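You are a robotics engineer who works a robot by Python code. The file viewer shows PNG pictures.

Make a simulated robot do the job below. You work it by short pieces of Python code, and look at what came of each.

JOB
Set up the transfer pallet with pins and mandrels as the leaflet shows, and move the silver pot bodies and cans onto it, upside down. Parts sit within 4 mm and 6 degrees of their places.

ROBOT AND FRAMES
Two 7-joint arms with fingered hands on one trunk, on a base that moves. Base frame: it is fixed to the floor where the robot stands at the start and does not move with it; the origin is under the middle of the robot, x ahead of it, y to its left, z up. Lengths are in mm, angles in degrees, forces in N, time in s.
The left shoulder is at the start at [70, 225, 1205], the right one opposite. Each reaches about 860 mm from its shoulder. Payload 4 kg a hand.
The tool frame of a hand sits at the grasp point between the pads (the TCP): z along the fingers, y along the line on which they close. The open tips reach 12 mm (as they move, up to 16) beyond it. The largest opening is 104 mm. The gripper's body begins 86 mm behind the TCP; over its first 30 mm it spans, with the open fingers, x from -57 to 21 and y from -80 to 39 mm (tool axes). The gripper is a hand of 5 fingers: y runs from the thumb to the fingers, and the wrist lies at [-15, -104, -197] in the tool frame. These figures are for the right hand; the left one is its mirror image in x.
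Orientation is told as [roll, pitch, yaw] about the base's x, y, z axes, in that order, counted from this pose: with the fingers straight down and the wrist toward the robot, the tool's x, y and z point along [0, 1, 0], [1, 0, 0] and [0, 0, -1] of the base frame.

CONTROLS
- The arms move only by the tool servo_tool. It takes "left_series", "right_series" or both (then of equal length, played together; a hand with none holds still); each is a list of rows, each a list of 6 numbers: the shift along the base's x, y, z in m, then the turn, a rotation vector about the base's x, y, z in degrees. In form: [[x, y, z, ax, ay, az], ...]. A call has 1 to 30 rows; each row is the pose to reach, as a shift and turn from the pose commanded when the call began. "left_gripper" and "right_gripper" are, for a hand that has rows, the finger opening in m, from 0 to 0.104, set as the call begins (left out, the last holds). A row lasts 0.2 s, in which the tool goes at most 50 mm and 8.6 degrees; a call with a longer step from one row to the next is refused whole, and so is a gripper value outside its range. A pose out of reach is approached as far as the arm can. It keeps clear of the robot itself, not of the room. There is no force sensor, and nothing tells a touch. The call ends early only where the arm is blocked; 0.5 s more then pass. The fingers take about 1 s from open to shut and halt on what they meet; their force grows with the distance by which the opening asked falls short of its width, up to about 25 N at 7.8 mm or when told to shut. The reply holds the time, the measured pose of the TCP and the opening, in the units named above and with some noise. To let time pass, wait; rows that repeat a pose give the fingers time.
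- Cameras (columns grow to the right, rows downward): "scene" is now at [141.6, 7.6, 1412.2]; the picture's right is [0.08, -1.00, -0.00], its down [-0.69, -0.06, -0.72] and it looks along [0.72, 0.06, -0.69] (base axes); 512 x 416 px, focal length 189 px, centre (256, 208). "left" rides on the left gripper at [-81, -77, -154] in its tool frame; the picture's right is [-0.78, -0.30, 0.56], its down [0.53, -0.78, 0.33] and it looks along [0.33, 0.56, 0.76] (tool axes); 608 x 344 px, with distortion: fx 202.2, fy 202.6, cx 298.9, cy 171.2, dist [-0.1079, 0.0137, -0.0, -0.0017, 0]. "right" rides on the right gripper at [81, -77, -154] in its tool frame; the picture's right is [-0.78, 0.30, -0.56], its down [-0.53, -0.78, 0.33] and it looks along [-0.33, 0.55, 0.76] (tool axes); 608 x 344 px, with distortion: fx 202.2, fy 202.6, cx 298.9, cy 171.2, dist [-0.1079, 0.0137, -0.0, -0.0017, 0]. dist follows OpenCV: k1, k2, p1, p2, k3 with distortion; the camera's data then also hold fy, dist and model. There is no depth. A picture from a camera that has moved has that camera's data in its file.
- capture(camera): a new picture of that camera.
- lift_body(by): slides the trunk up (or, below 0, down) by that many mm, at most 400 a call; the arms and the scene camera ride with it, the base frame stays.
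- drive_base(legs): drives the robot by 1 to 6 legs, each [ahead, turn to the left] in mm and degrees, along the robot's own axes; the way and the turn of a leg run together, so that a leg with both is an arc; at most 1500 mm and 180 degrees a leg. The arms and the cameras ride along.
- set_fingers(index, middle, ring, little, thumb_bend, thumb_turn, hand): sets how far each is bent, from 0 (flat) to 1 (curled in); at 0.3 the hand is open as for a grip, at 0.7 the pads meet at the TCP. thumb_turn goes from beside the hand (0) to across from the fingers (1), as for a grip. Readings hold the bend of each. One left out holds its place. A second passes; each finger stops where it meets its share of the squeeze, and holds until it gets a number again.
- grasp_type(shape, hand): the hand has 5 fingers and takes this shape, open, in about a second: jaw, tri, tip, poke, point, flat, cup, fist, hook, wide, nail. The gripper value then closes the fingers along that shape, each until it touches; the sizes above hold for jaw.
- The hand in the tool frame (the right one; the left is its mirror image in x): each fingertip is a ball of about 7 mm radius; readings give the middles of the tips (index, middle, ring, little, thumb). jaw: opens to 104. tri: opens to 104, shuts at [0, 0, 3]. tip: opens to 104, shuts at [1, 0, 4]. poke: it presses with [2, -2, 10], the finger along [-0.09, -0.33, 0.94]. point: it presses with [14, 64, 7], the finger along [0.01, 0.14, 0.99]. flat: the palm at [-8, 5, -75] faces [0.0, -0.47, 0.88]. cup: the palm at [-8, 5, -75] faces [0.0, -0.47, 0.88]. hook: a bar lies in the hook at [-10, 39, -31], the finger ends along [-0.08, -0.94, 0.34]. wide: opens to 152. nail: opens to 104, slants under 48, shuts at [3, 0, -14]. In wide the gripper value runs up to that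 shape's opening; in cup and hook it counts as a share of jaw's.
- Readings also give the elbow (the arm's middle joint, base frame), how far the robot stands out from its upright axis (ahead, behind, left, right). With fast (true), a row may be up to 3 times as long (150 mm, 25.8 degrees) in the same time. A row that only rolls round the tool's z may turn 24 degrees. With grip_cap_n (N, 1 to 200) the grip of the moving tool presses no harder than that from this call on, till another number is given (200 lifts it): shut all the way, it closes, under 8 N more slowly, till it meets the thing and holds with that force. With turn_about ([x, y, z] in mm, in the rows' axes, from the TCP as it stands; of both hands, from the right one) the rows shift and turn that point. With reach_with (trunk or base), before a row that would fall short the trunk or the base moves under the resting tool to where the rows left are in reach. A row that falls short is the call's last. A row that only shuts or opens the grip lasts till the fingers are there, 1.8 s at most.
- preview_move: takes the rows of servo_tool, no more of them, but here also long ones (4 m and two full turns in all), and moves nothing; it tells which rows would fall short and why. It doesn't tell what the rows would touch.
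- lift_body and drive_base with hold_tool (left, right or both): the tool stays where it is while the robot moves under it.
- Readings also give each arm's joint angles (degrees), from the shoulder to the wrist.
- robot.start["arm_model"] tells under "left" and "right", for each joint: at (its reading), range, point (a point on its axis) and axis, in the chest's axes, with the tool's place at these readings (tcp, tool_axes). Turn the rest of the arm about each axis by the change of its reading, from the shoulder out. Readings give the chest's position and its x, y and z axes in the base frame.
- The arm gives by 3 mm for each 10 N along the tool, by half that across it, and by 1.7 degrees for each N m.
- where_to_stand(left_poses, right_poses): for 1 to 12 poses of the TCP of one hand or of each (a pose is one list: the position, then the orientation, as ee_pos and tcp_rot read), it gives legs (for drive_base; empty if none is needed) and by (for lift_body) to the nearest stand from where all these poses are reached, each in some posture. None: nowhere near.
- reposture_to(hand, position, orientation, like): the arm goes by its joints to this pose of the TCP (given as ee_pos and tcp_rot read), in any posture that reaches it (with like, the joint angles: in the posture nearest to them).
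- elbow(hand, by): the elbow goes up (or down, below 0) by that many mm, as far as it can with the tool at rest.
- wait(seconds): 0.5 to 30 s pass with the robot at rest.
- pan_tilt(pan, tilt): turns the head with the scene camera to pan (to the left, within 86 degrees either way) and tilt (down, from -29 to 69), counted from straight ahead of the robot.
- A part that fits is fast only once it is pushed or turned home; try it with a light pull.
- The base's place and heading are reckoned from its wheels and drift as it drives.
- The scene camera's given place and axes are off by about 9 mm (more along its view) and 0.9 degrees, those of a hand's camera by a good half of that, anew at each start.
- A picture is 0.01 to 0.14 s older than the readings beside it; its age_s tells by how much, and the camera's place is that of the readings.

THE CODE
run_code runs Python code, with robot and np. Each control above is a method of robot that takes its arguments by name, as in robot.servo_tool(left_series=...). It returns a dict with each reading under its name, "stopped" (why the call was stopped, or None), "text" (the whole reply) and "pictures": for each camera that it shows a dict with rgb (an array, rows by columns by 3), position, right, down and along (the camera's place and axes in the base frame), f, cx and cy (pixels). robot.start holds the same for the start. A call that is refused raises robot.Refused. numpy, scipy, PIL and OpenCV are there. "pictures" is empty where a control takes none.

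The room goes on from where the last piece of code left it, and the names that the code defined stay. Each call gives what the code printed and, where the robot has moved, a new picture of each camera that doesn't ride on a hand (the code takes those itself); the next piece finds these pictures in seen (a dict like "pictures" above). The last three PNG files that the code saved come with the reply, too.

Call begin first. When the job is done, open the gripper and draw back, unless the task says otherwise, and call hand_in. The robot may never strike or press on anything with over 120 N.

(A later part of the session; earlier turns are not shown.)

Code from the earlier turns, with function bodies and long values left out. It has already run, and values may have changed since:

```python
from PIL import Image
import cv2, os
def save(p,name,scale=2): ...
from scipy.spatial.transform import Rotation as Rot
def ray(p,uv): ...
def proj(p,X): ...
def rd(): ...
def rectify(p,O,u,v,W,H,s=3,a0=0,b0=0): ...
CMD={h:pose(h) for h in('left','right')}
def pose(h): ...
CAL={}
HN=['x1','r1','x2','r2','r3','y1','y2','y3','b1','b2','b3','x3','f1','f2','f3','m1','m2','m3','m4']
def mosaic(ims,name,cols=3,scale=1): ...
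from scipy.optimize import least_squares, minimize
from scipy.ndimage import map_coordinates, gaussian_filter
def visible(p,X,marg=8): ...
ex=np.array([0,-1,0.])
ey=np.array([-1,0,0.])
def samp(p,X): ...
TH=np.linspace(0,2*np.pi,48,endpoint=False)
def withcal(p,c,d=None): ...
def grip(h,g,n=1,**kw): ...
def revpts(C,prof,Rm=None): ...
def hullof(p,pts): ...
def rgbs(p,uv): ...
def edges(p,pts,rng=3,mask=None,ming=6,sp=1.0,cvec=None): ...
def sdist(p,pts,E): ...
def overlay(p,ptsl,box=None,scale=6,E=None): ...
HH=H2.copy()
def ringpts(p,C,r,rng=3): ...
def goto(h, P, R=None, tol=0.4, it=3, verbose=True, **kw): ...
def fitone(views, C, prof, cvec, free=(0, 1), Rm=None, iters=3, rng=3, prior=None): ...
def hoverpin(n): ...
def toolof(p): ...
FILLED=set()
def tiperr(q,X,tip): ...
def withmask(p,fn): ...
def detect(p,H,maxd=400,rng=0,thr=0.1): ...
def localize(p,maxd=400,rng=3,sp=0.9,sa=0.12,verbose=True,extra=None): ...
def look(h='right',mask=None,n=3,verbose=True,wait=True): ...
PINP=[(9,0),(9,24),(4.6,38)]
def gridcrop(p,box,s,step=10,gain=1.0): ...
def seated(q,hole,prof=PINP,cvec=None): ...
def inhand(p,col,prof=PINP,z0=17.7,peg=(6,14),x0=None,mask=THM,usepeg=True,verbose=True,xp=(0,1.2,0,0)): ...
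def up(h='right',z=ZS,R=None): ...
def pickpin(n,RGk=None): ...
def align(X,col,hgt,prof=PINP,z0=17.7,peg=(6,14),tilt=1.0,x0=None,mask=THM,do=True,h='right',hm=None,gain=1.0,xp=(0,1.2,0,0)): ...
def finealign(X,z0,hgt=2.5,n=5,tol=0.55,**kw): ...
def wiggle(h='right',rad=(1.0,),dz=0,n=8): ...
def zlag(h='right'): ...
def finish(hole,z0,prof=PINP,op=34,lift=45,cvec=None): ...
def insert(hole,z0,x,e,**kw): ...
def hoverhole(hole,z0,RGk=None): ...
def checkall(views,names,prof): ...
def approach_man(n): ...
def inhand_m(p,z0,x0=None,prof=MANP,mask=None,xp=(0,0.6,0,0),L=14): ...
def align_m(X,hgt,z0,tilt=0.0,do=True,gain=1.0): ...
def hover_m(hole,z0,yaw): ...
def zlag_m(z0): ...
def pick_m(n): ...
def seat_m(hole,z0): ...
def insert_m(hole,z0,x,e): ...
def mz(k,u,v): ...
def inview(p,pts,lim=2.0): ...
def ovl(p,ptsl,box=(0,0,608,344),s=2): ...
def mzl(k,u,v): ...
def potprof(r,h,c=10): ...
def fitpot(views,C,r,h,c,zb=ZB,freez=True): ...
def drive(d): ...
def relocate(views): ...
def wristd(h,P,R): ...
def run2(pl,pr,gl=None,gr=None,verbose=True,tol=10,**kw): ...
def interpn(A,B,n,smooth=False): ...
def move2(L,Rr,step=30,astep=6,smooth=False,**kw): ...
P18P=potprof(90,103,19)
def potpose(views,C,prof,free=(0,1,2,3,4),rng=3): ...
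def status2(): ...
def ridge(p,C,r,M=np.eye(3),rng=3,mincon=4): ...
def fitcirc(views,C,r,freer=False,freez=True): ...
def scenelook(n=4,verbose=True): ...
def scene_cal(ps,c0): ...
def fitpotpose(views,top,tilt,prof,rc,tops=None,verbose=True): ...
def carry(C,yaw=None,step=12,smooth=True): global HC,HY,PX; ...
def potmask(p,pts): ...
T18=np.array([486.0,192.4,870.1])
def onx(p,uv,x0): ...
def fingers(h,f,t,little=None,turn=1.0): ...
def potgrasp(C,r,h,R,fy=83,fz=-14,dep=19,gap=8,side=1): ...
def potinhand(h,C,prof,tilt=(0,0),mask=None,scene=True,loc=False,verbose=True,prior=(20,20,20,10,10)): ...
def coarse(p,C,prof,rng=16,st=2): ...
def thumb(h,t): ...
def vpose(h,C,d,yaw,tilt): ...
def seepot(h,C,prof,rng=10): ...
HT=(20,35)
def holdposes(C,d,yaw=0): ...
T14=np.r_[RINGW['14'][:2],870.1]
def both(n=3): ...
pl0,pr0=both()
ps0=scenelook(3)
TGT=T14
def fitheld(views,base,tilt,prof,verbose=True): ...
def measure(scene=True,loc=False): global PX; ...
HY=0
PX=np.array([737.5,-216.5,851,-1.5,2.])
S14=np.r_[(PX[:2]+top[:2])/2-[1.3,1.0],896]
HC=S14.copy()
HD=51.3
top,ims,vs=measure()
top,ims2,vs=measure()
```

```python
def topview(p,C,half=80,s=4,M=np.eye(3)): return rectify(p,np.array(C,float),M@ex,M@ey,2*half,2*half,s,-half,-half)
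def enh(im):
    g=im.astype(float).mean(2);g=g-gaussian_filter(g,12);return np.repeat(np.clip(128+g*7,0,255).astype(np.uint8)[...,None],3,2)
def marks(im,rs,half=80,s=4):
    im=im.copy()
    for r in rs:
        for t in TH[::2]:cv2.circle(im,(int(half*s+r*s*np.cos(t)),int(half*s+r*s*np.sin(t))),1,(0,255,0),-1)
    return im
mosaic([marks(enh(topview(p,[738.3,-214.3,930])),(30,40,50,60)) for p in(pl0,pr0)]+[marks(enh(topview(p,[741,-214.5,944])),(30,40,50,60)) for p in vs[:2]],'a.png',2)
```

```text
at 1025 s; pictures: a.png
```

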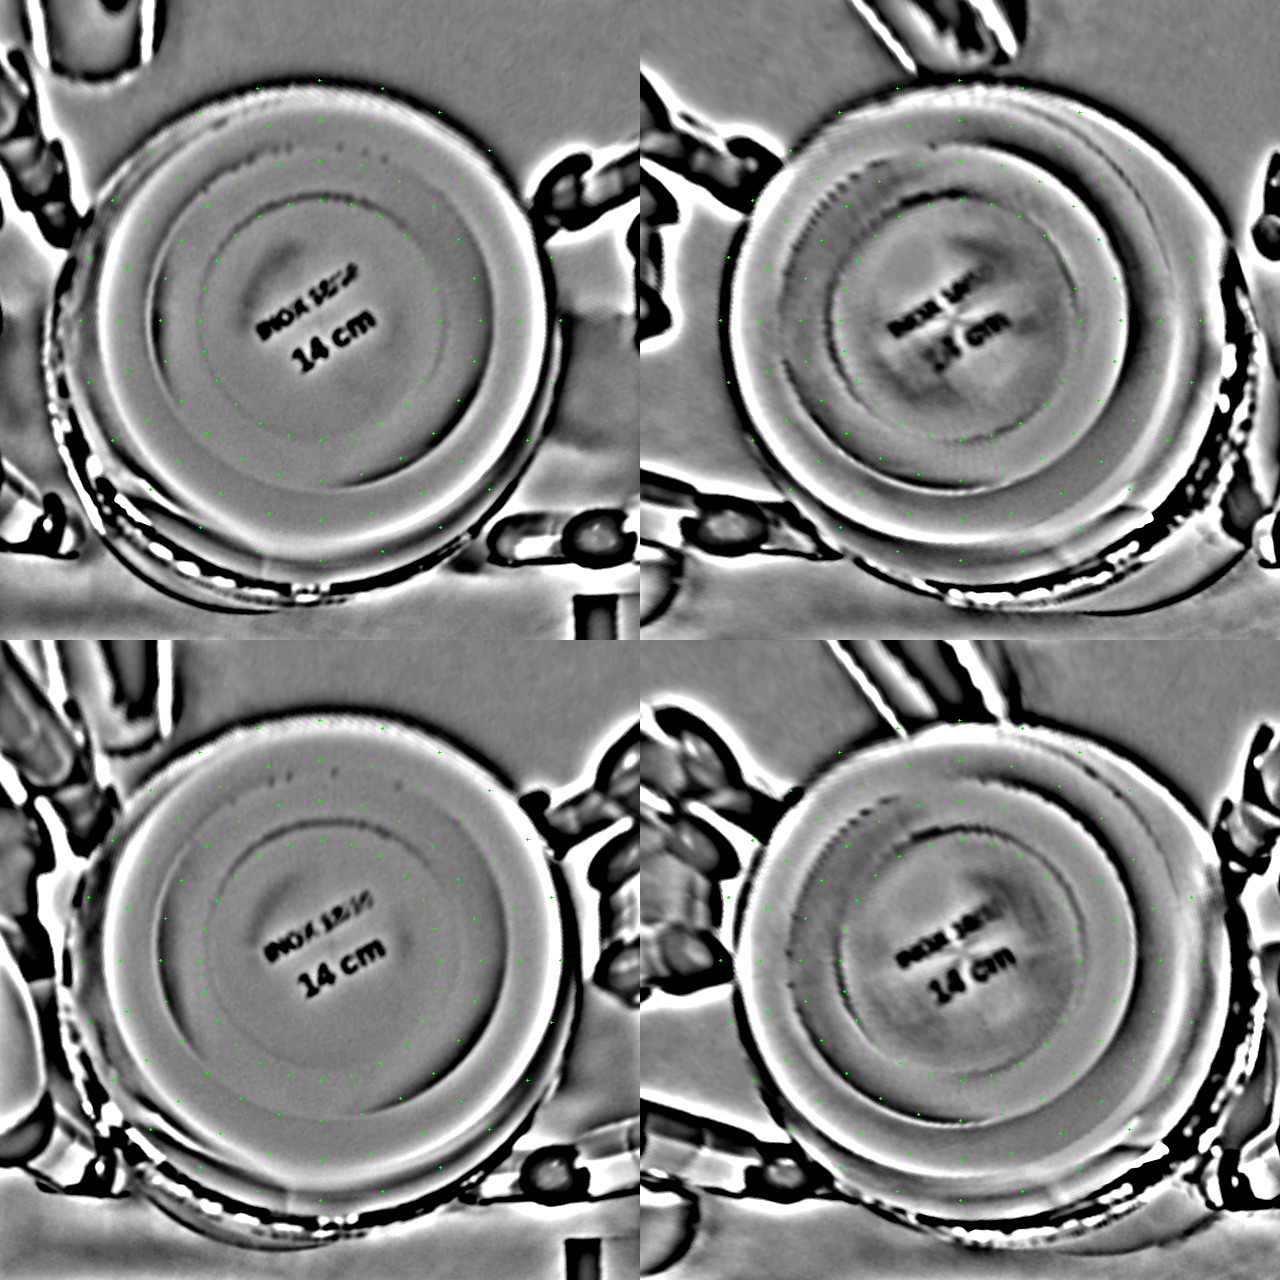

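```python
def ringedge(p,C,r,M,rng=2.5,kind='edge',mincon=3):
    th=np.linspace(0,2*np.pi,72,endpoint=False);u=np.c_[np.cos(th),np.sin(th),0*th]@M.T;t=np.arange(-rng-1.5,rng+1.51,.1);out=[]
    I=samp(p,C+u[:,None]*(r+t[None,:,None]));I=gaussian_filter(I,(0.6,4))
    for k_,(d,i) in enumerate(zip(u,I)):
        if not withmask(p,lambda:visible(p,C+d*r)):continue
        g=np.abs(np.gradient(i,.1)) if kind=='edge' else -(i-np.linspace(i[0],i[-1],len(t)))
        k=np.argmax(g[15:-15])+15
        if 16<k<len(t)-17 and g[k]>mincon: out.append(proj(p,C+d*(r+t[k])))
    return np.array(out).reshape(-1,2)
def fitheld(views,base,tilt,prof,verbose=True,rings=None,free_r=False):
    rings=RNG if rings is None else rings
    h=prof[-1][1];R_=prof[0][0];x=np.r_[base,tilt,[r for r,k in rings]].astype(float);x0=x.copy()
    Mof=lambda x:Rot.from_rotvec([x[3],x[4],0],degrees=True).as_matrix()
    topc=lambda x:x[:3]+Mof(x)[:,2]*h
    pts=lambda x:revpts(x[:3],prof,Mof(x));hv=[p for p in views if p['cam']!='scene']
    def pl_(p,u,x):
        d=ray(p,u).reshape(-1,3);n=Mof(x)[:,2];return p['position']+d*(((topc(x)-p['position'])@n)/(d@n))[:,None]
    for it in range(5):
        U=[(p,j,ringedge(p,topc(x),x[5+j],Mof(x),4 if it<2 else 2,k)) for p in hv for j,(r,k) in enumerate(rings)]
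        Es=[]
        for p in views:
            E=edges(p,pts(x),(3 if it<3 else 1.5)*(1 if p['cam']!='scene' else .6),p.get('mask'),ming=5,sp=1.0) if it>0 else np.zeros((0,2))
            if len(E):E=E[sdist(p,revpts(x[:3],prof[1:],Mof(x)),E)>3]
            Es.append(E)
        def f(x):
            r=np.concatenate([(np.linalg.norm(pl_(p,u,x)-topc(x),axis=1)-x[5+j])/.35 for p,j,u in U if len(u)]+[sdist(p,pts(x),E)/0.6 for p,E in zip(views,Es) if len(E)])
            return np.r_[np.sign(r)*np.sqrt(np.log1p(r**2)),(x-x0)[:5]/[4,4,4,2,2] if not free_r else (x-x0)[:5]/[4,4,4,.05,.05],(x-x0)[5:]*(0.3 if free_r else 100)]
        s=least_squares(f,x);x=s.x
    if verbose:print('base',x[:3],'tilt',x[3:5],'top',topc(x),x[5:] if free_r else '',[len(u) for p,j,u in U],[len(E) for E in Es],round(np.median(np.abs(s.fun)),2))
    ims=[cv2.resize(overlay(p,[pts(x)],E=np.concatenate([E]+[u for q,j,u in U if q is p]),scale=4 if p['cam']!='scene' else 8),(620,620)) for p,E in zip(views,Es)]
    return (x[:5] if not free_r else x),topc(x),ims
RNG=[(30.5,'ridge'),(43,'edge')]
PROF=potprof(70.5,79,21)
x,top,ims=fitheld([pl0,pr0,ps0],[738.3,-214.3,850],[0,0],PROF,free_r=True)
RNG=[(x[5],'ridge'),(x[6],'edge')]
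fitheld([pl0,pr0,ps0],[738.3,-214.3,850],[0,0],PROF)
PX,top,ims2=fitheld(vs,[741,-215,864],[0,0],PROF)
mosaic(ims+ims2,'a.png',3)
```

```text
base [ 737.04 -214.23  853.69] tilt [0.04 0.1 ] top [ 737.18 -214.28  932.69] [30.26 42.66] [23, 50, 46, 70] [78, 95, 33] 0.52
base [ 736.96 -213.94  853.42] tilt [0.22 0.52] top [ 737.67 -214.25  932.42]  [22, 50, 46, 70] [85, 98, 33] 0.52
base [ 738.52 -216.23  868.39] tilt [0.42 2.3 ] top [ 741.68 -216.81  947.33]  [5, 30, 46, 69] [74, 14, 32] 0.51
at 1025 s; pictures: a.png
```

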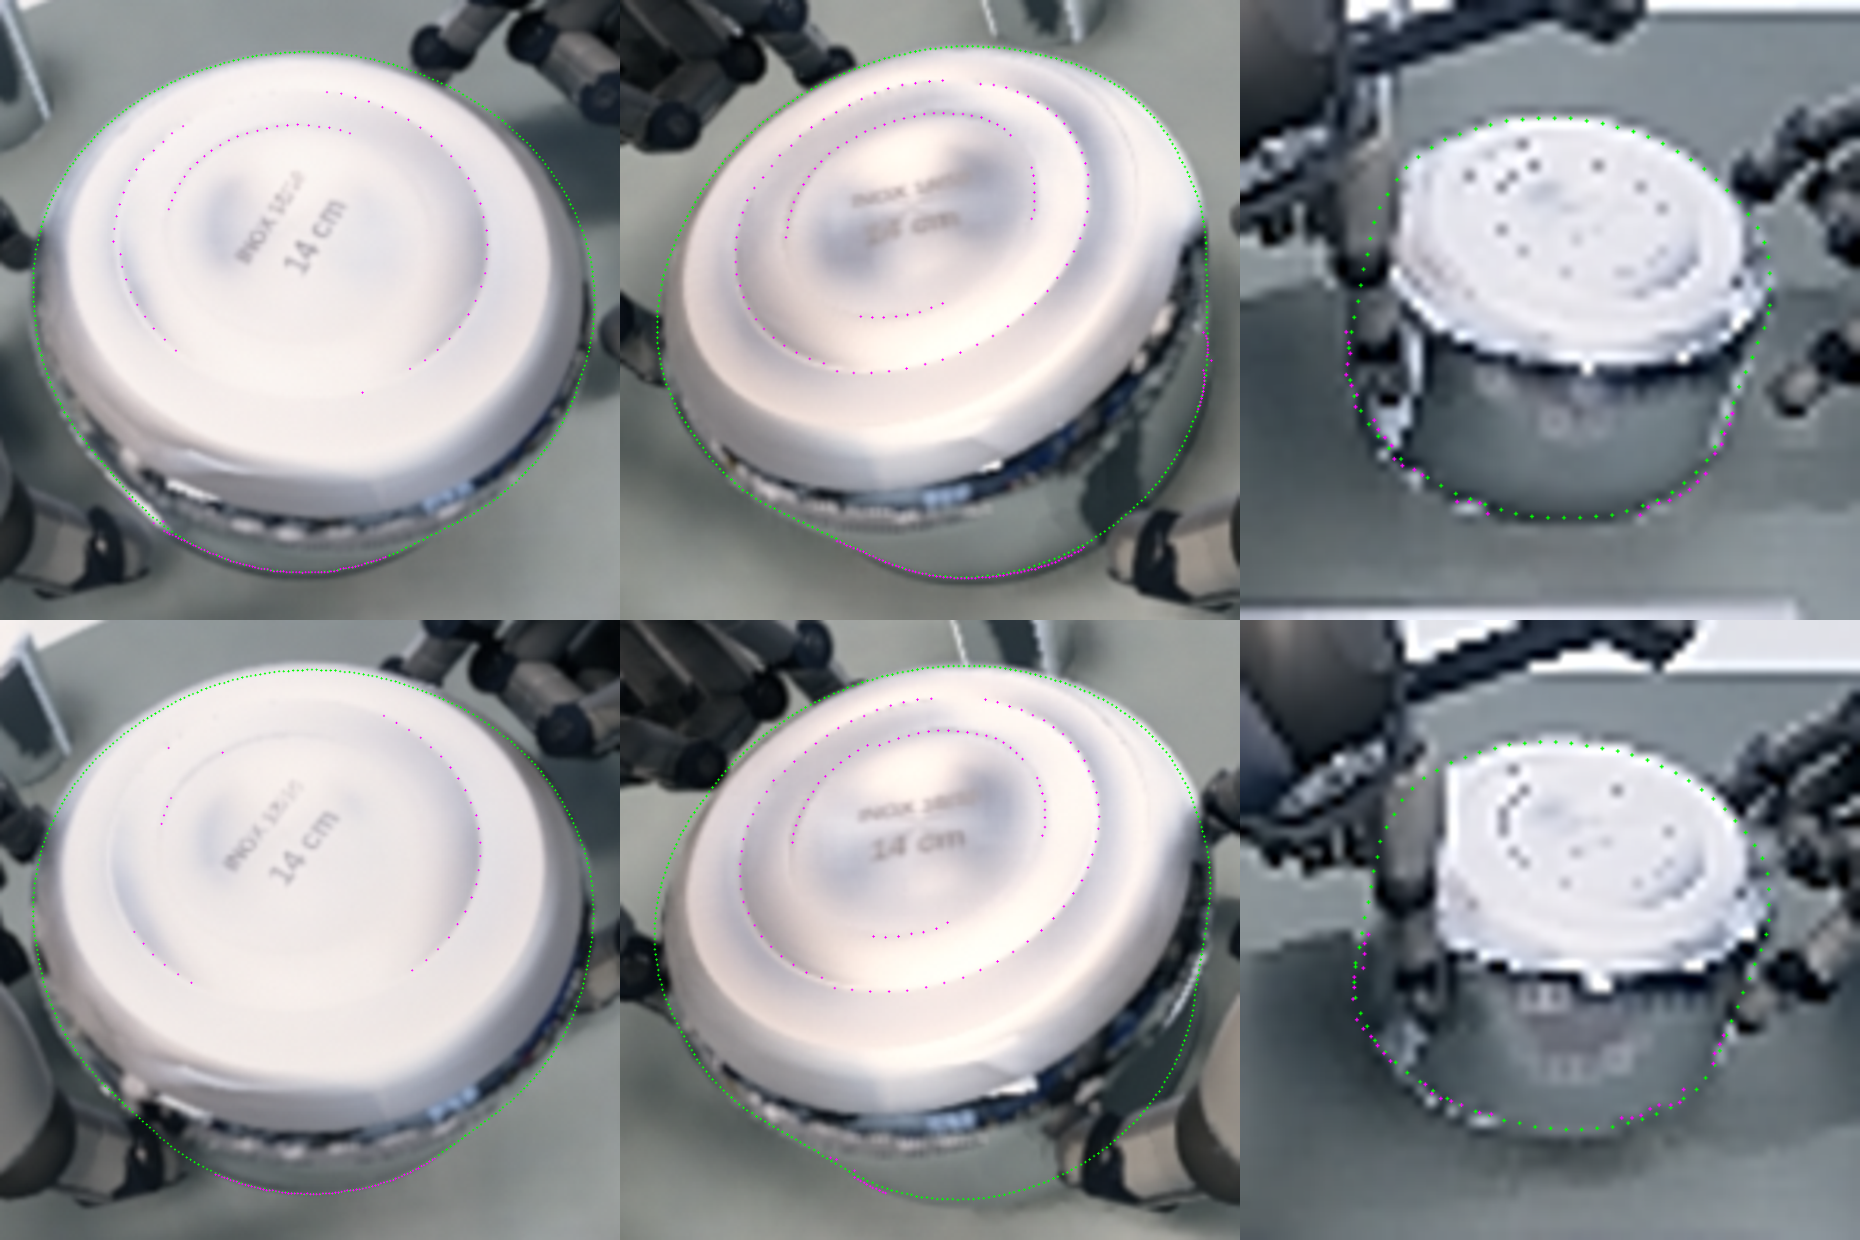

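```python
PROF=P14P=potprof(70.5,82.5,22);PX[2]-=3.5
robot.wait(seconds=5);top,ims,vs=measure();d0=top[2]-HC[2]
carry(HC+[0,0,20],step=5);top,ims,vs=measure()
if abs(top[2]-HC[2]-d0)<2.5:
    carry(HC+[-15,0,52],step=10);top,ims,vs=measure()
mosaic(ims,'a.png',3)
```

```text
lag [ 3.85  5.93 -3.62] [ 0.4  -7.78 -2.46] [[0.0, 46.4, 4.7], [0.3, -48.7, 3.0], [-0.7, 46.6, 4.2], [0.7, -48.1, 3.1]]
base [ 738.53 -215.95  864.95] tilt [0.49 2.07] top [ 741.52 -216.65  947.4 ]  [13, 33, 50, 69] [71, 11, 40] 0.48
  top-hold [ 3.52  0.68 33.4 ]  base err [ 223.49 -204.44   -5.15]  top err [ 226.47 -205.15]
lag [ 3.14  5.61 -2.42] [ 0.41 -7.37 -2.76] [[0.0, 46.4, 4.7], [0.7, -47.9, 2.7], [-0.7, 46.6, 4.2], [0.7, -48.1, 3.1]]
base [ 738.5  -217.67  885.95] tilt [-0.2   1.57] top [ 740.77 -217.38  968.42]  [20, 21, 40, 70] [53, 16, 45] 0.45
  top-hold [ 2.77 -0.05 34.42]  base err [ 223.46 -206.17   15.85]  top err [ 225.72 -205.87]
lag [ 1.16  5.11 -3.72] [ 0.43 -7.08 -3.06] [[0.0, 46.4, 4.7], [0.7, -47.9, 2.7], [-0.7, 46.6, 4.2], [-0.2, -49.1, 3.4]]
base [ 725.99 -217.22  937.09] tilt [0.35 0.35] top [ 726.5  -217.73 1019.59]  [17, 36, 32, 67] [41, 3, 25] 0.68
  top-hold [ 3.5  -0.39 33.59]  base err [ 210.95 -205.71   66.99]  top err [ 211.46 -206.22]
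at 1036 s; pictures: scene, a.png
```

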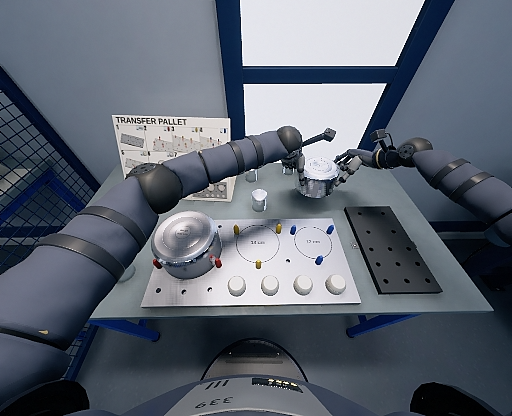

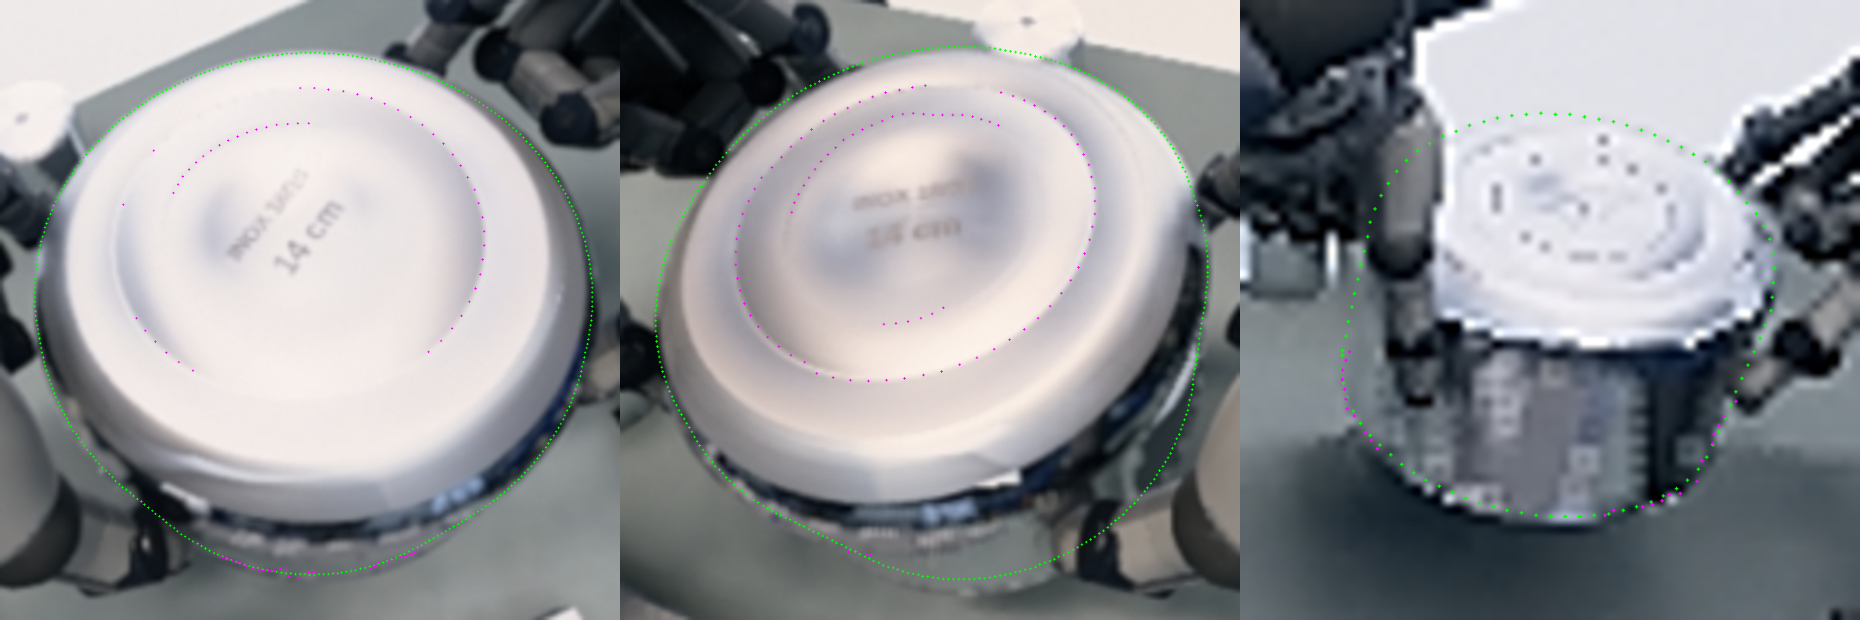

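```python
carry([610,-120,986],-14,step=14);top,ims,vs=measure()
assert PX[2]>928
carry(np.r_[T14[:2]-[2,-1],980],-30,step=12);RINGOFF={'18','14'};top,ims,vs=measure(loc=True)
mosaic(ims,'a.png',3);mosaic(vs[:2],'b.png',2,1.5)
```

```text
lag [ 2.68  5.26 -1.92] [-0.44 -7.58 -3.56] [[0.5, 46.8, 3.1], [-0.4, -48.0, 2.8], [-0.7, 46.6, 4.2], [0.4, -48.6, 3.1]]
base [ 612.16 -119.4   935.79] tilt [0.85 0.34] top [ 612.65 -120.63 1018.28]  [1, 56, 20, 71] [3, 0, 51] 0.48
  top-hold [ 2.65 -0.63 32.28]  base err [  97.12 -107.89   65.69]  top err [  97.6  -109.12]
lag [ 4.17  4.55 -0.62] [-2.99 -5.14 -4.26] [[-0.2, 48.3, 4.0], [-0.7, -48.5, 2.7], [0.1, 47.8, 4.3], [0.3, -47.0, 3.5]]
nothing seen
nothing seen
base [514.79  -7.78 931.42] tilt [2.71 0.52] top [ 515.53  -11.69 1013.83]  [13, 60, 13, 70] [67, 27, 43] 0.48
  top-hold [ 2.49 -1.18 33.83]  base err [-0.25  3.72 61.32]  top err [ 0.49 -0.18]
at 1045 s; pictures: scene, a.png, b.png
```

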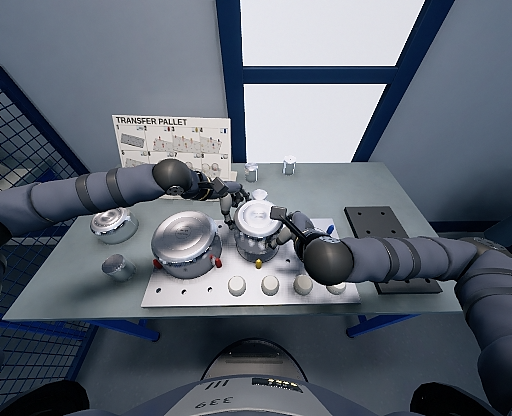

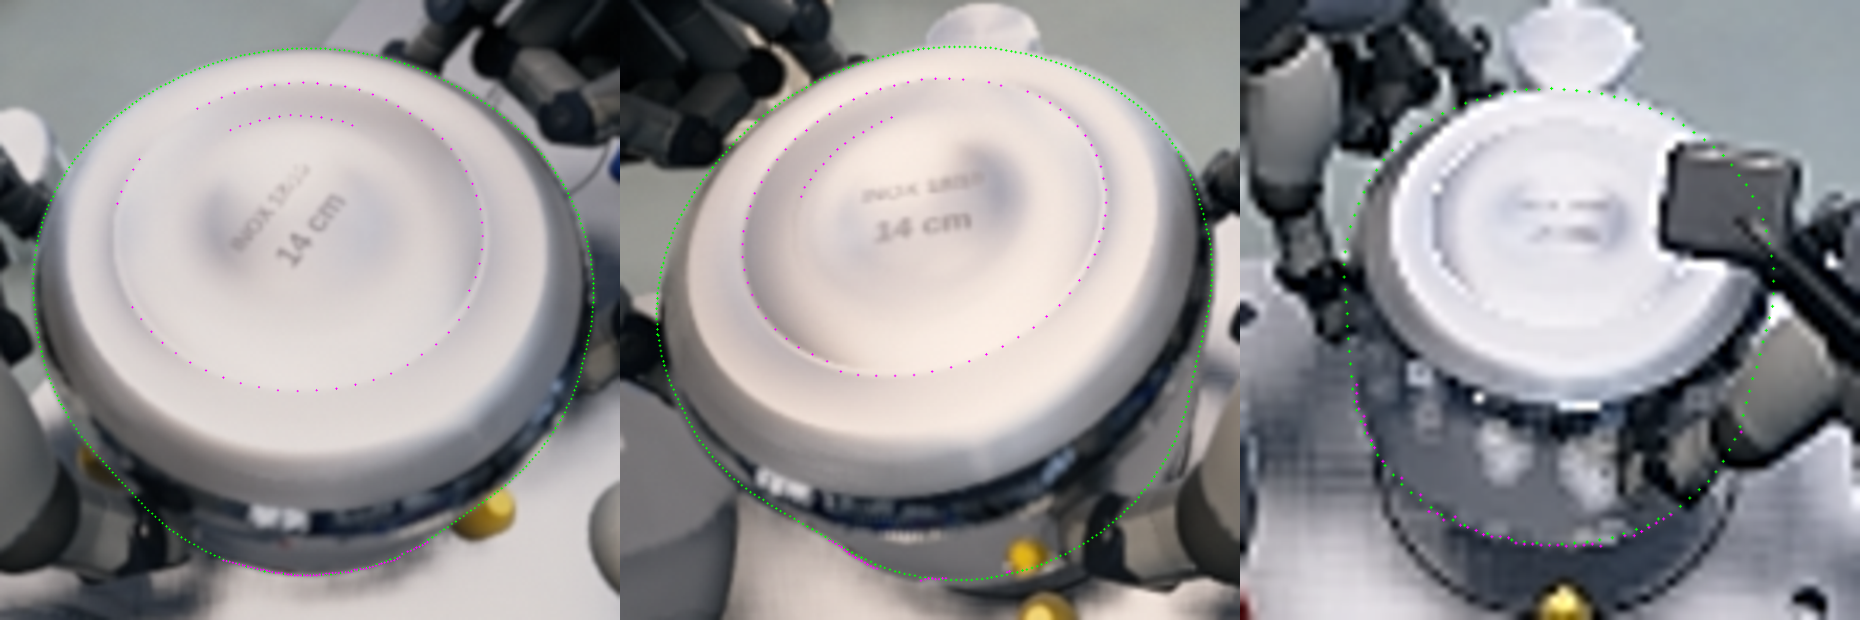

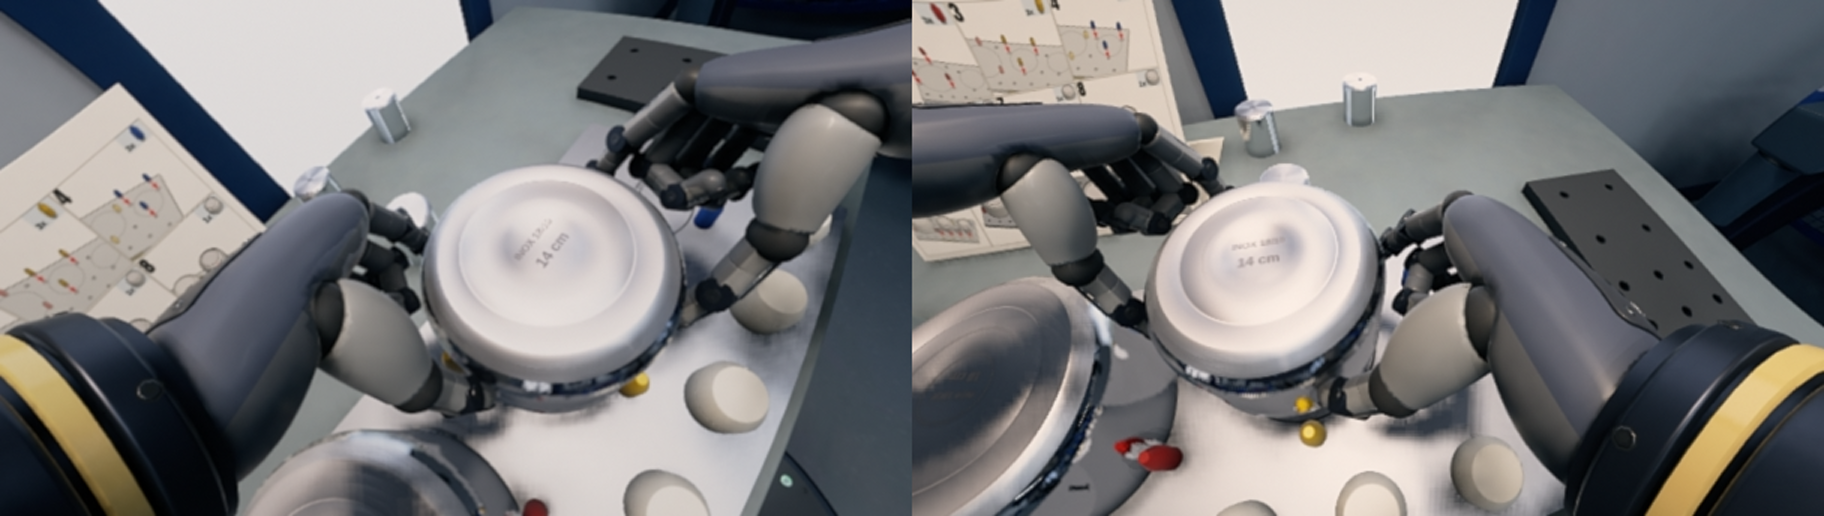

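```python
MANP=[(25,0),(25,19.5),(18,33.2)]
def localize2(p,sp=1.5,sa=0.15,verbose=True,maxd=420,skip=()):
    c=CAL[p['cam']];d=np.zeros(6);o=detect(p,HH,maxd,3)
    for it in range(3):
        q=withcal(p,c,d);Es=[]
        for n in FILLED:
            if n in skip:continue
            X=HH[HN.index(n)];pts=revpts(X,MANP if n[0]=='m' else PINP)
            if not inview(q,pts,1.9) or np.linalg.norm(X-q['position'])>maxd:continue
            E=edges(q,pts,3 if it==0 else 1.5,p.get('mask'),ming=6,sp=1.5)
            if len(E)>18:Es.append((n,pts,E))
        if not Es and not o: print('nothing');return p,d
        def f(d):
            q=withcal(p,c,d);r=[sdist(q,pts,E)/0.8 for n,pts,E in Es]
            if o:r.append(((proj(q,HH[[k[0] for k in o]])-np.array([k[1] for k in o]))/0.2).ravel())
            r=np.concatenate(r);return np.r_[np.sign(r)*np.sqrt(np.log1p(r**2)),d[:3]/sp,d[3:]/sa]
        s=least_squares(f,d);d=s.x
    if verbose:print('loc2',p['cam'],[n for n,a,b in Es],[HN[k[0]] for k in o],d,round(np.median(np.abs(s.fun)),2))
    return withcal(p,c,d),d
DZ=0
def holdposes(C,d,yaw=0): return vpose('left',np.array(C,float)-[0,0,DZ],d,yaw,HT[0]),vpose('right',np.array(C,float)+[0,0,DZ],d,yaw,HT[1])
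PLACED=[(np.r_[T18],P18P)]
def occl(p,extra=()):
    m=p['mask'].copy() if p.get('mask') is not None else np.zeros(p['rgb'].shape[:2],np.uint8)
    for C,prof in list(PLACED)+list(extra):
        pts=revpts(C,prof)
        if inview(p,pts,2.4):
            v,eq=hullof(p,pts);cv2.fillPoly(m,[v.round().astype(np.int32)],1)
    return cv2.dilate(m,np.ones((3,3),np.uint8))
def measure(scene=True,loc=False):
    global PX
    rd();status2();vs=[]
    for p in list(both())+([scenelook(3)] if scene else []):
        if loc:
            m=p.get('mask');p['mask']=occl(p,[(PX[:3],PROF)]);p,d=localize2(p,maxd=420 if p['cam']!='scene' else 700);p['mask']=m
        vs.append(p)
    PX,top,ims=fitheld(vs,PX[:3],PX[3:],PROF);print('  top-hold',top-HC,' base err',PX[:3]-TGT,' top err',top[:2]-TGT[:2]);return top,ims,vs
DZ=1.8
carry(HC+[0,-1.5,-17],step=5);PX[3]-=1.8;top,ims,vs=measure(loc=True)
mosaic(ims,'a.png',3)
```

```text
lag [ 4.37  4.54 -1.92] [-3.5  -5.05 -3.56] [[-0.1, 47.0, 4.2], [-0.7, -48.5, 2.7], [-0.2, 47.0, 3.7], [0.4, -48.1, 2.7]]
loc2 left ['y3', 'm1', 'm2', 'm3', 'b3', 'm4'] [] [-1.35 -0.86 -0.25 -0.01 -0.06 -0.21] 0.4
loc2 right ['r3', 'm1', 'm2', 'm3', 'r1'] [] [ 1.2   0.63 -1.76 -0.04 -0.1  -0.1 ] 0.25
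loc2 scene ['m1', 'm2', 'm3', 'b2', 'm4'] [] [-0.77 -0.09  0.21 -0.01  0.07  0.01] 0.21
base [511.72 -12.15 914.63] tilt [-0.35  2.63] top [515.51 -11.65 997.04]  [5, 53, 19, 70] [66, 50, 38] 0.56
  top-hold [ 2.47  0.36 34.04]  base err [-3.32 -0.64 44.53]  top err [ 0.47 -0.14]
at 1048 s; pictures: scene, a.png
```

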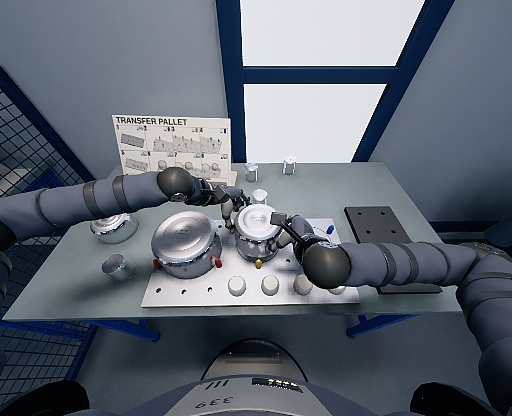

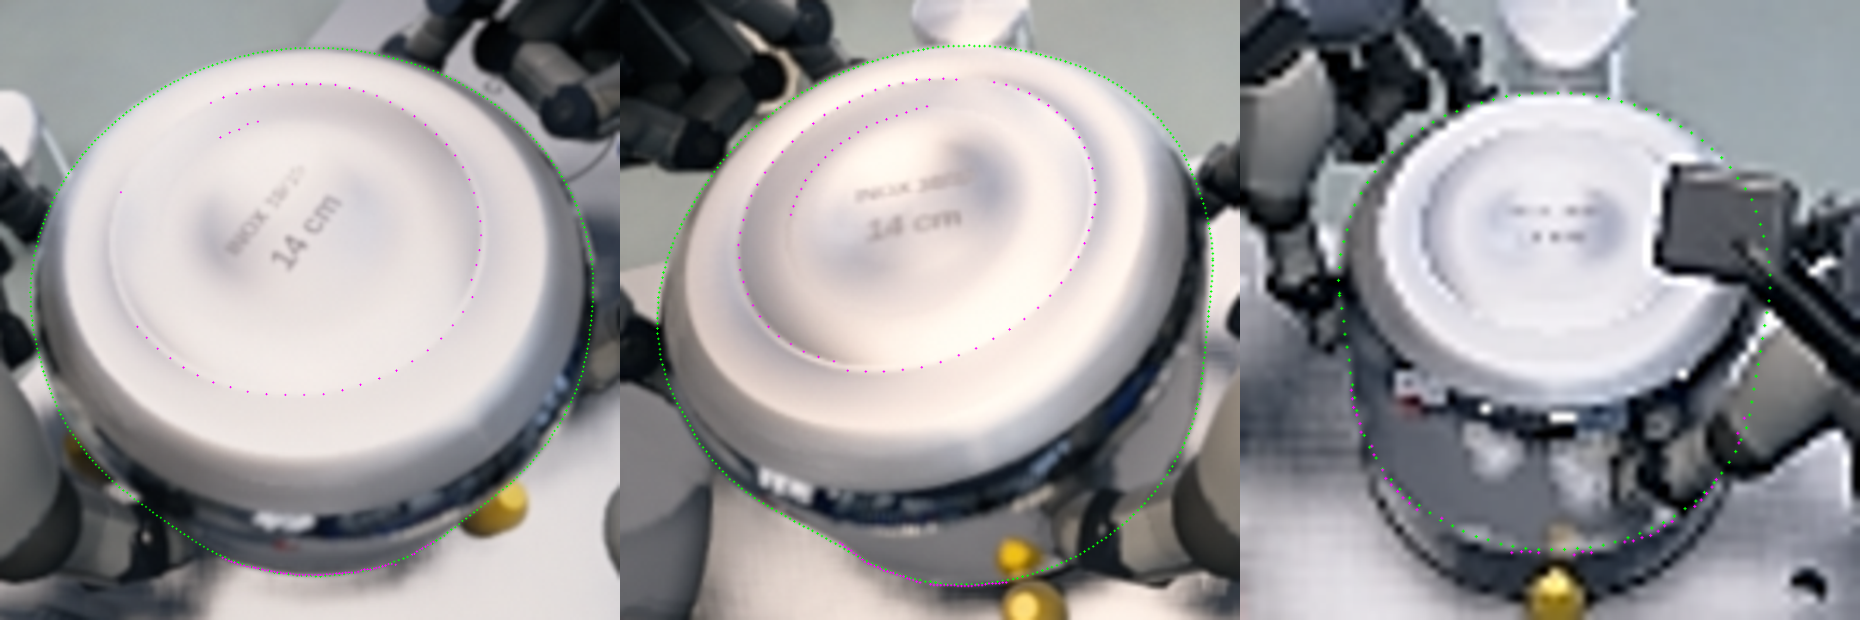

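```python
import inspect
print(HC,HY,HD,HT,DZ,TGT,PX)
status2()
```

```text
[513.04 -12.01 963.  ] -30 51.3 (20, 35) 1.8 [515.04 -11.51 870.1 ] [511.72 -12.15 914.63  -0.35   2.63]
lag [ 4.37  4.54 -1.92] [-3.5  -5.05 -3.56] [[-0.1, 47.0, 4.2], [-0.7, -48.5, 2.7], [-0.2, 47.0, 3.7], [0.4, -48.1, 2.7]]
at 1048 s; pictures: none, as the robot has not moved
```

```python
carry(HC+[2,0.3,-22],step=3,smooth=False)
top,ims,vs=measure(loc=True)
save(np.hstack(ims),'a.png') if 'save' in globals() else None
```

```text
lag [ 4.26  5.78 -1.82] [-2.87 -5.99 -4.46] [[-0.1, 47.0, 4.2], [-0.7, -48.5, 2.7], [-0.5, 46.0, 4.3], [-0.4, -48.4, 3.6]]
loc2 left ['y3', 'm1', 'm2', 'm3', 'b3', 'b2', 'm4'] [] [-2.41 -0.62 -0.3   0.03 -0.1  -0.17] 0.42
loc2 right ['r3', 'm2', 'm3'] [] [ 0.17  1.23 -2.47 -0.06 -0.01 -0.04] 0.27
loc2 scene ['m1', 'm2', 'm3', 'b2'] [] [-0.74  0.07  0.01 -0.02  0.07  0.05] 0.22
base [513.96 -11.48 891.93] tilt [-0.4   2.48] top [517.53 -10.91 974.36]  [1, 54, 18, 71] [61, 49, 34] 0.49
  top-hold [ 2.48  0.8  33.36]  base err [-1.09  0.03 21.83]  top err [2.48 0.6 ]
Traceback (most recent call last):
  File "code112", line 3, in <module>
    save(np.hstack(ims),'a.png') if 'save' in globals() else None
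    ~~~~^^^^^^^^^^^^^^^^^^^^^^^^
  File "code1", line 7, in save
    im=Image.fromarray(np.asarray(p['rgb']).astype(np.uint8))
                                  ~^^^^^^^
IndexError: only integers, slices (`:`), ellipsis (`...`), numpy.newaxis (`None`) and integer or boolean arrays are valid indices
at 1050 s; pictures: scene
```

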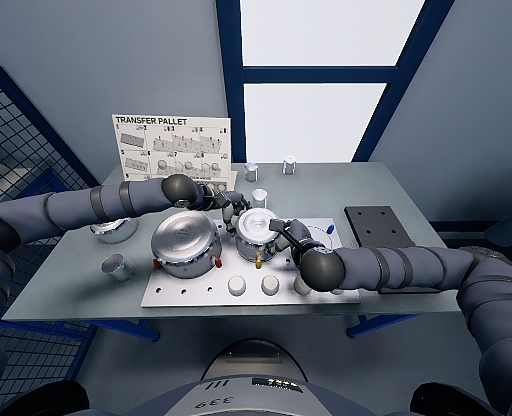

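```python
Image.fromarray(np.hstack(ims)).save('a.png')
carry(HC+[0.5,0,-12],step=3,smooth=False)
top,ims,vs=measure(loc=True)
```

```text
lag [ 5.33  6.17 -0.62] [-2.98 -4.23 -3.36] [[-0.1, 47.0, 4.2], [-0.7, -48.5, 2.7], [-0.5, 46.0, 4.3], [-0.4, -48.4, 3.6]]
loc2 left ['y3', 'm2', 'm3', 'b3', 'b2'] [] [ 0.41 -0.34 -0.44  0.13 -0.15 -0.16] 0.27
loc2 right ['r3', 'y3', 'm2', 'm3', 'r1'] ['x2'] [ 0.38  0.7  -1.59  0.06 -0.16  0.01] 0.3
loc2 scene ['m1', 'm2', 'm3', 'b2', 'm4'] [] [-0.88  0.09  0.32 -0.02  0.07  0.03] 0.21
base [514.54 -10.52 880.23] tilt [-0.06  2.6 ] top [518.27 -10.44 962.64]  [6, 56, 18, 70] [66, 39, 31] 0.49
  top-hold [ 2.73  1.27 33.64]  base err [-0.51  0.99 10.13]  top err [3.23 1.07]
at 1052 s; pictures: scene, a.png
```

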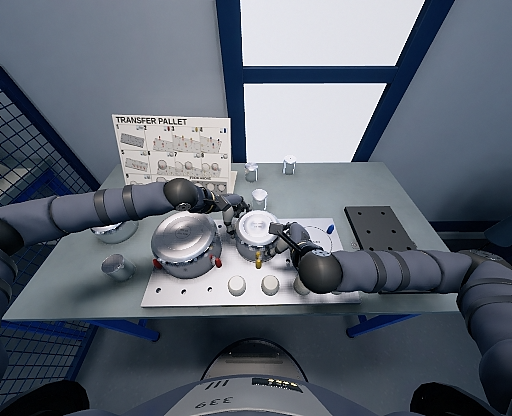

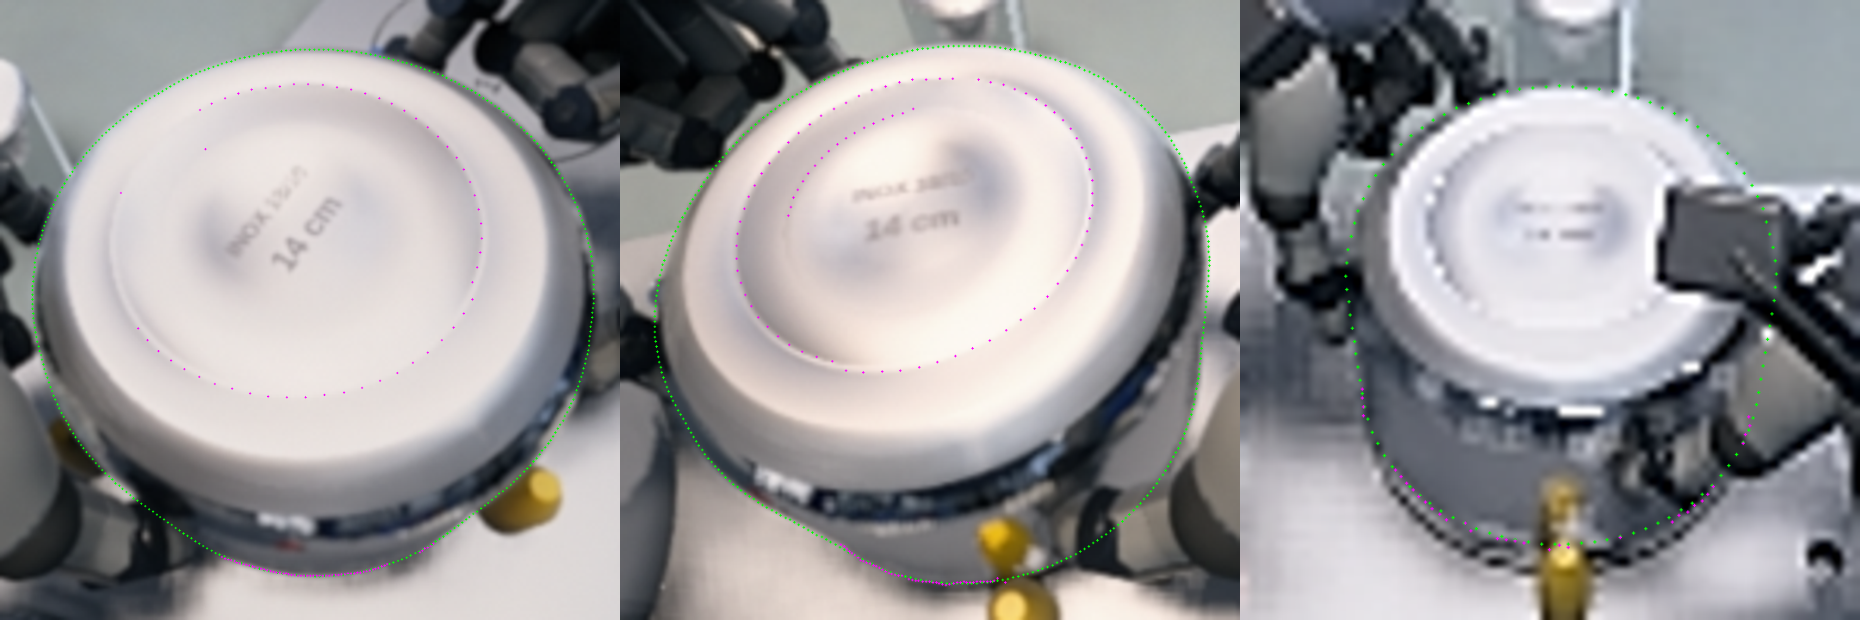

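```python
carry(HC+[-1,-0.7,-11],step=2,smooth=False)
top,ims,vs=measure(loc=True)
Image.fromarray(np.hstack(ims)).save('a.png')
```

```text
lag [4.25 3.93 1.28] [-3.07 -4.47 -3.06] [[0.0, 46.7, 4.0], [0.4, -49.4, 2.6], [-0.5, 46.0, 4.3], [-0.4, -48.4, 3.6]]
loc2 left ['y3', 'm2', 'm3', 'b3', 'b2', 'b1'] [] [-2.16  0.39 -1.49  0.18 -0.14 -0.09] 0.3
loc2 right ['r3', 'y3', 'm2', 'm3', 'b2'] [] [ 0.53  1.75 -1.92 -0.01 -0.14  0.01] 0.3
loc2 scene ['m1', 'm2', 'm3', 'b2'] [] [-0.77  0.04  0.26 -0.02  0.06  0.05] 0.24
base [513.38 -12.16 871.23] tilt [0.28 1.41] top [515.41 -12.57 953.7 ]  [4, 58, 17, 69] [64, 48, 45] 0.48
  top-hold [ 0.86 -0.16 35.7 ]  base err [-1.66 -0.66  1.13]  top err [ 0.36 -1.06]
at 1054 s; pictures: scene, a.png
```

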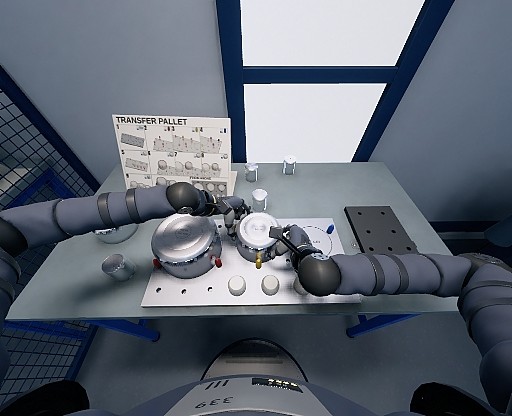

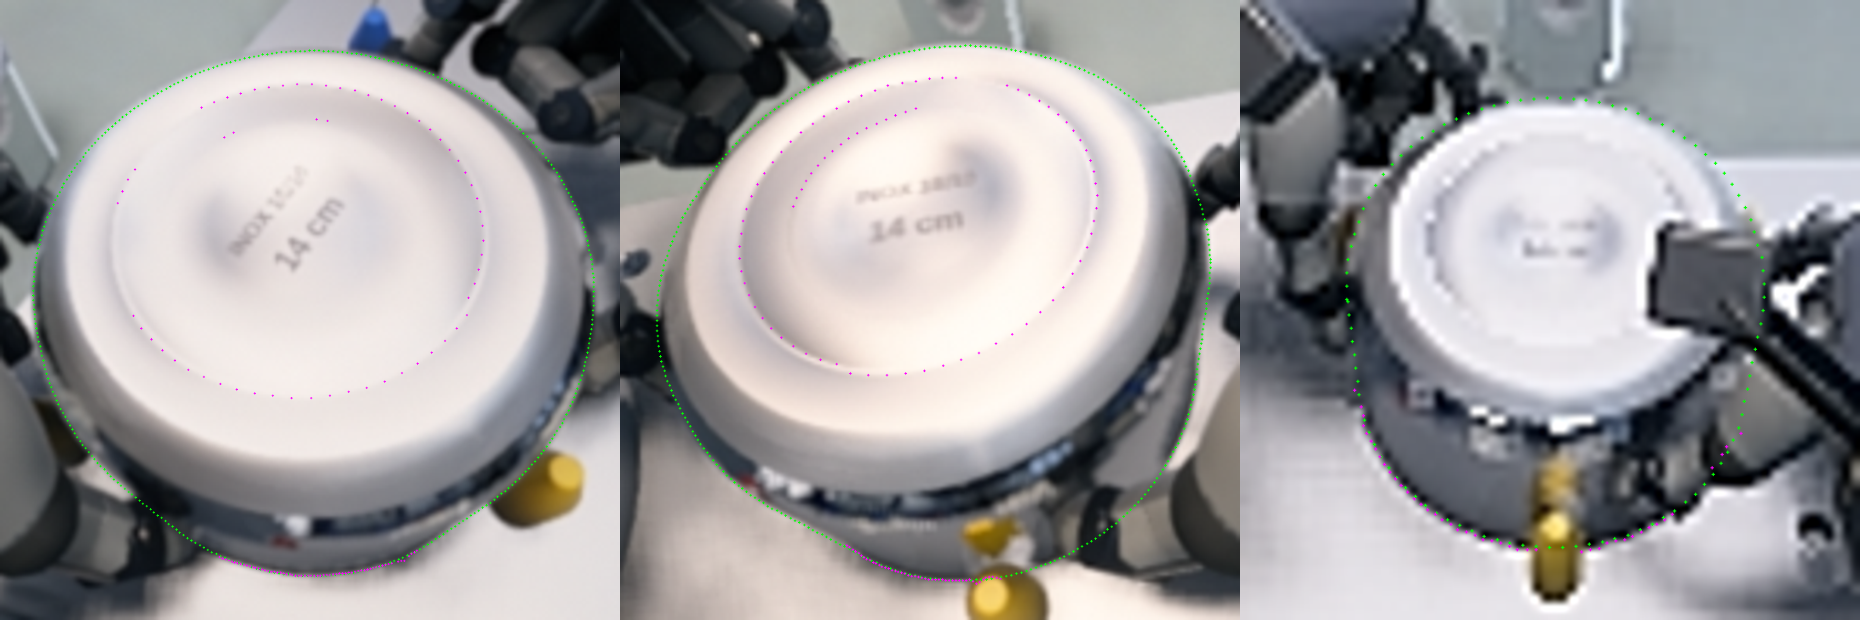

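```python
carry(HC+[0,0.3,-1],step=2,smooth=False)
move2(*holdposes(HC,60,-30),step=1.5,tol=14)
status2()
move2(*holdposes(HC,65,-30),step=2,tol=14)
status2()
PX[:3]=T14;PX[3:]=0
top,ims,vs=measure(loc=True)
mosaic([v['rgb'] for v in vs[:2]],'a.png',cols=2,scale=1.5)
```

```text
left [546.01  41.31 918.9 ] err [0.96 0.57 0.88] [-0.19 -0.12 -0.2 ] idx [-1.3, 44.3, 5.3] th [-1.9, -45.7, 3.6]
right [481.77 -66.36 919.4 ] err [-1.92 -0.8  -1.86] [0.  0.  0.1] idx [0.8, 44.9, 5.3] th [3.7, -45.0, 3.7]
lag [0.96 0.57 0.88] [-1.92 -0.8  -1.86] [[-1.3, 44.3, 5.3], [-1.9, -45.7, 3.6], [0.8, 44.9, 5.3], [3.7, -45.0, 3.7]]
left [546.95  44.27 919.  ] err [-0.6  -0.8   0.98] [-0.19 -0.12 -0.1 ] idx [0.3, 47.2, 3.2] th [-0.3, -47.2, 3.3]
right [480.39 -70.86 920.4 ] err [-0.79 -0.97 -0.86] [0.  0.  0.1] idx [-0.3, 44.8, 5.3] th [0.2, -47.7, 4.3]
lag [-0.6  -0.8   0.98] [-0.79 -0.97 -0.86] [[0.3, 47.2, 3.2], [-0.3, -47.2, 3.3], [-0.3, 44.8, 5.3], [0.2, -47.7, 4.3]]
lag [-0.36 -0.66  0.78] [-0.7  -0.99 -0.86] [[0.3, 47.2, 3.2], [-0.1, -48.7, 2.7], [-0.1, 46.9, 4.9], [0.2, -47.7, 4.3]]
loc2 left ['y3', 'm2', 'm3', 'b3', 'b2', 'b1'] [] [-0.54  0.13  0.12 -0.05 -0.16 -0.18] 0.31
loc2 right ['r3', 'y3', 'm1', 'm2', 'm3', 'r1', 'b2'] ['x2'] [-1.45  0.55 -3.26 -0.05 -0.17 -0.05] 0.29
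loc2 scene ['m1', 'm2', 'm3', 'b2', 'm4'] [] [-0.4  -0.12 -0.94  0.    0.05  0.07] 0.3
base [514.03 -12.1  871.17] tilt [0.45 0.94] top [515.39 -12.75 953.66]  [19, 69, 19, 71] [79, 63, 45] 0.45
  top-hold [ 0.84 -0.64 36.66]  base err [-1.02 -0.6   1.07]  top err [ 0.34 -1.24]
at 1058 s; pictures: scene, a.png
```

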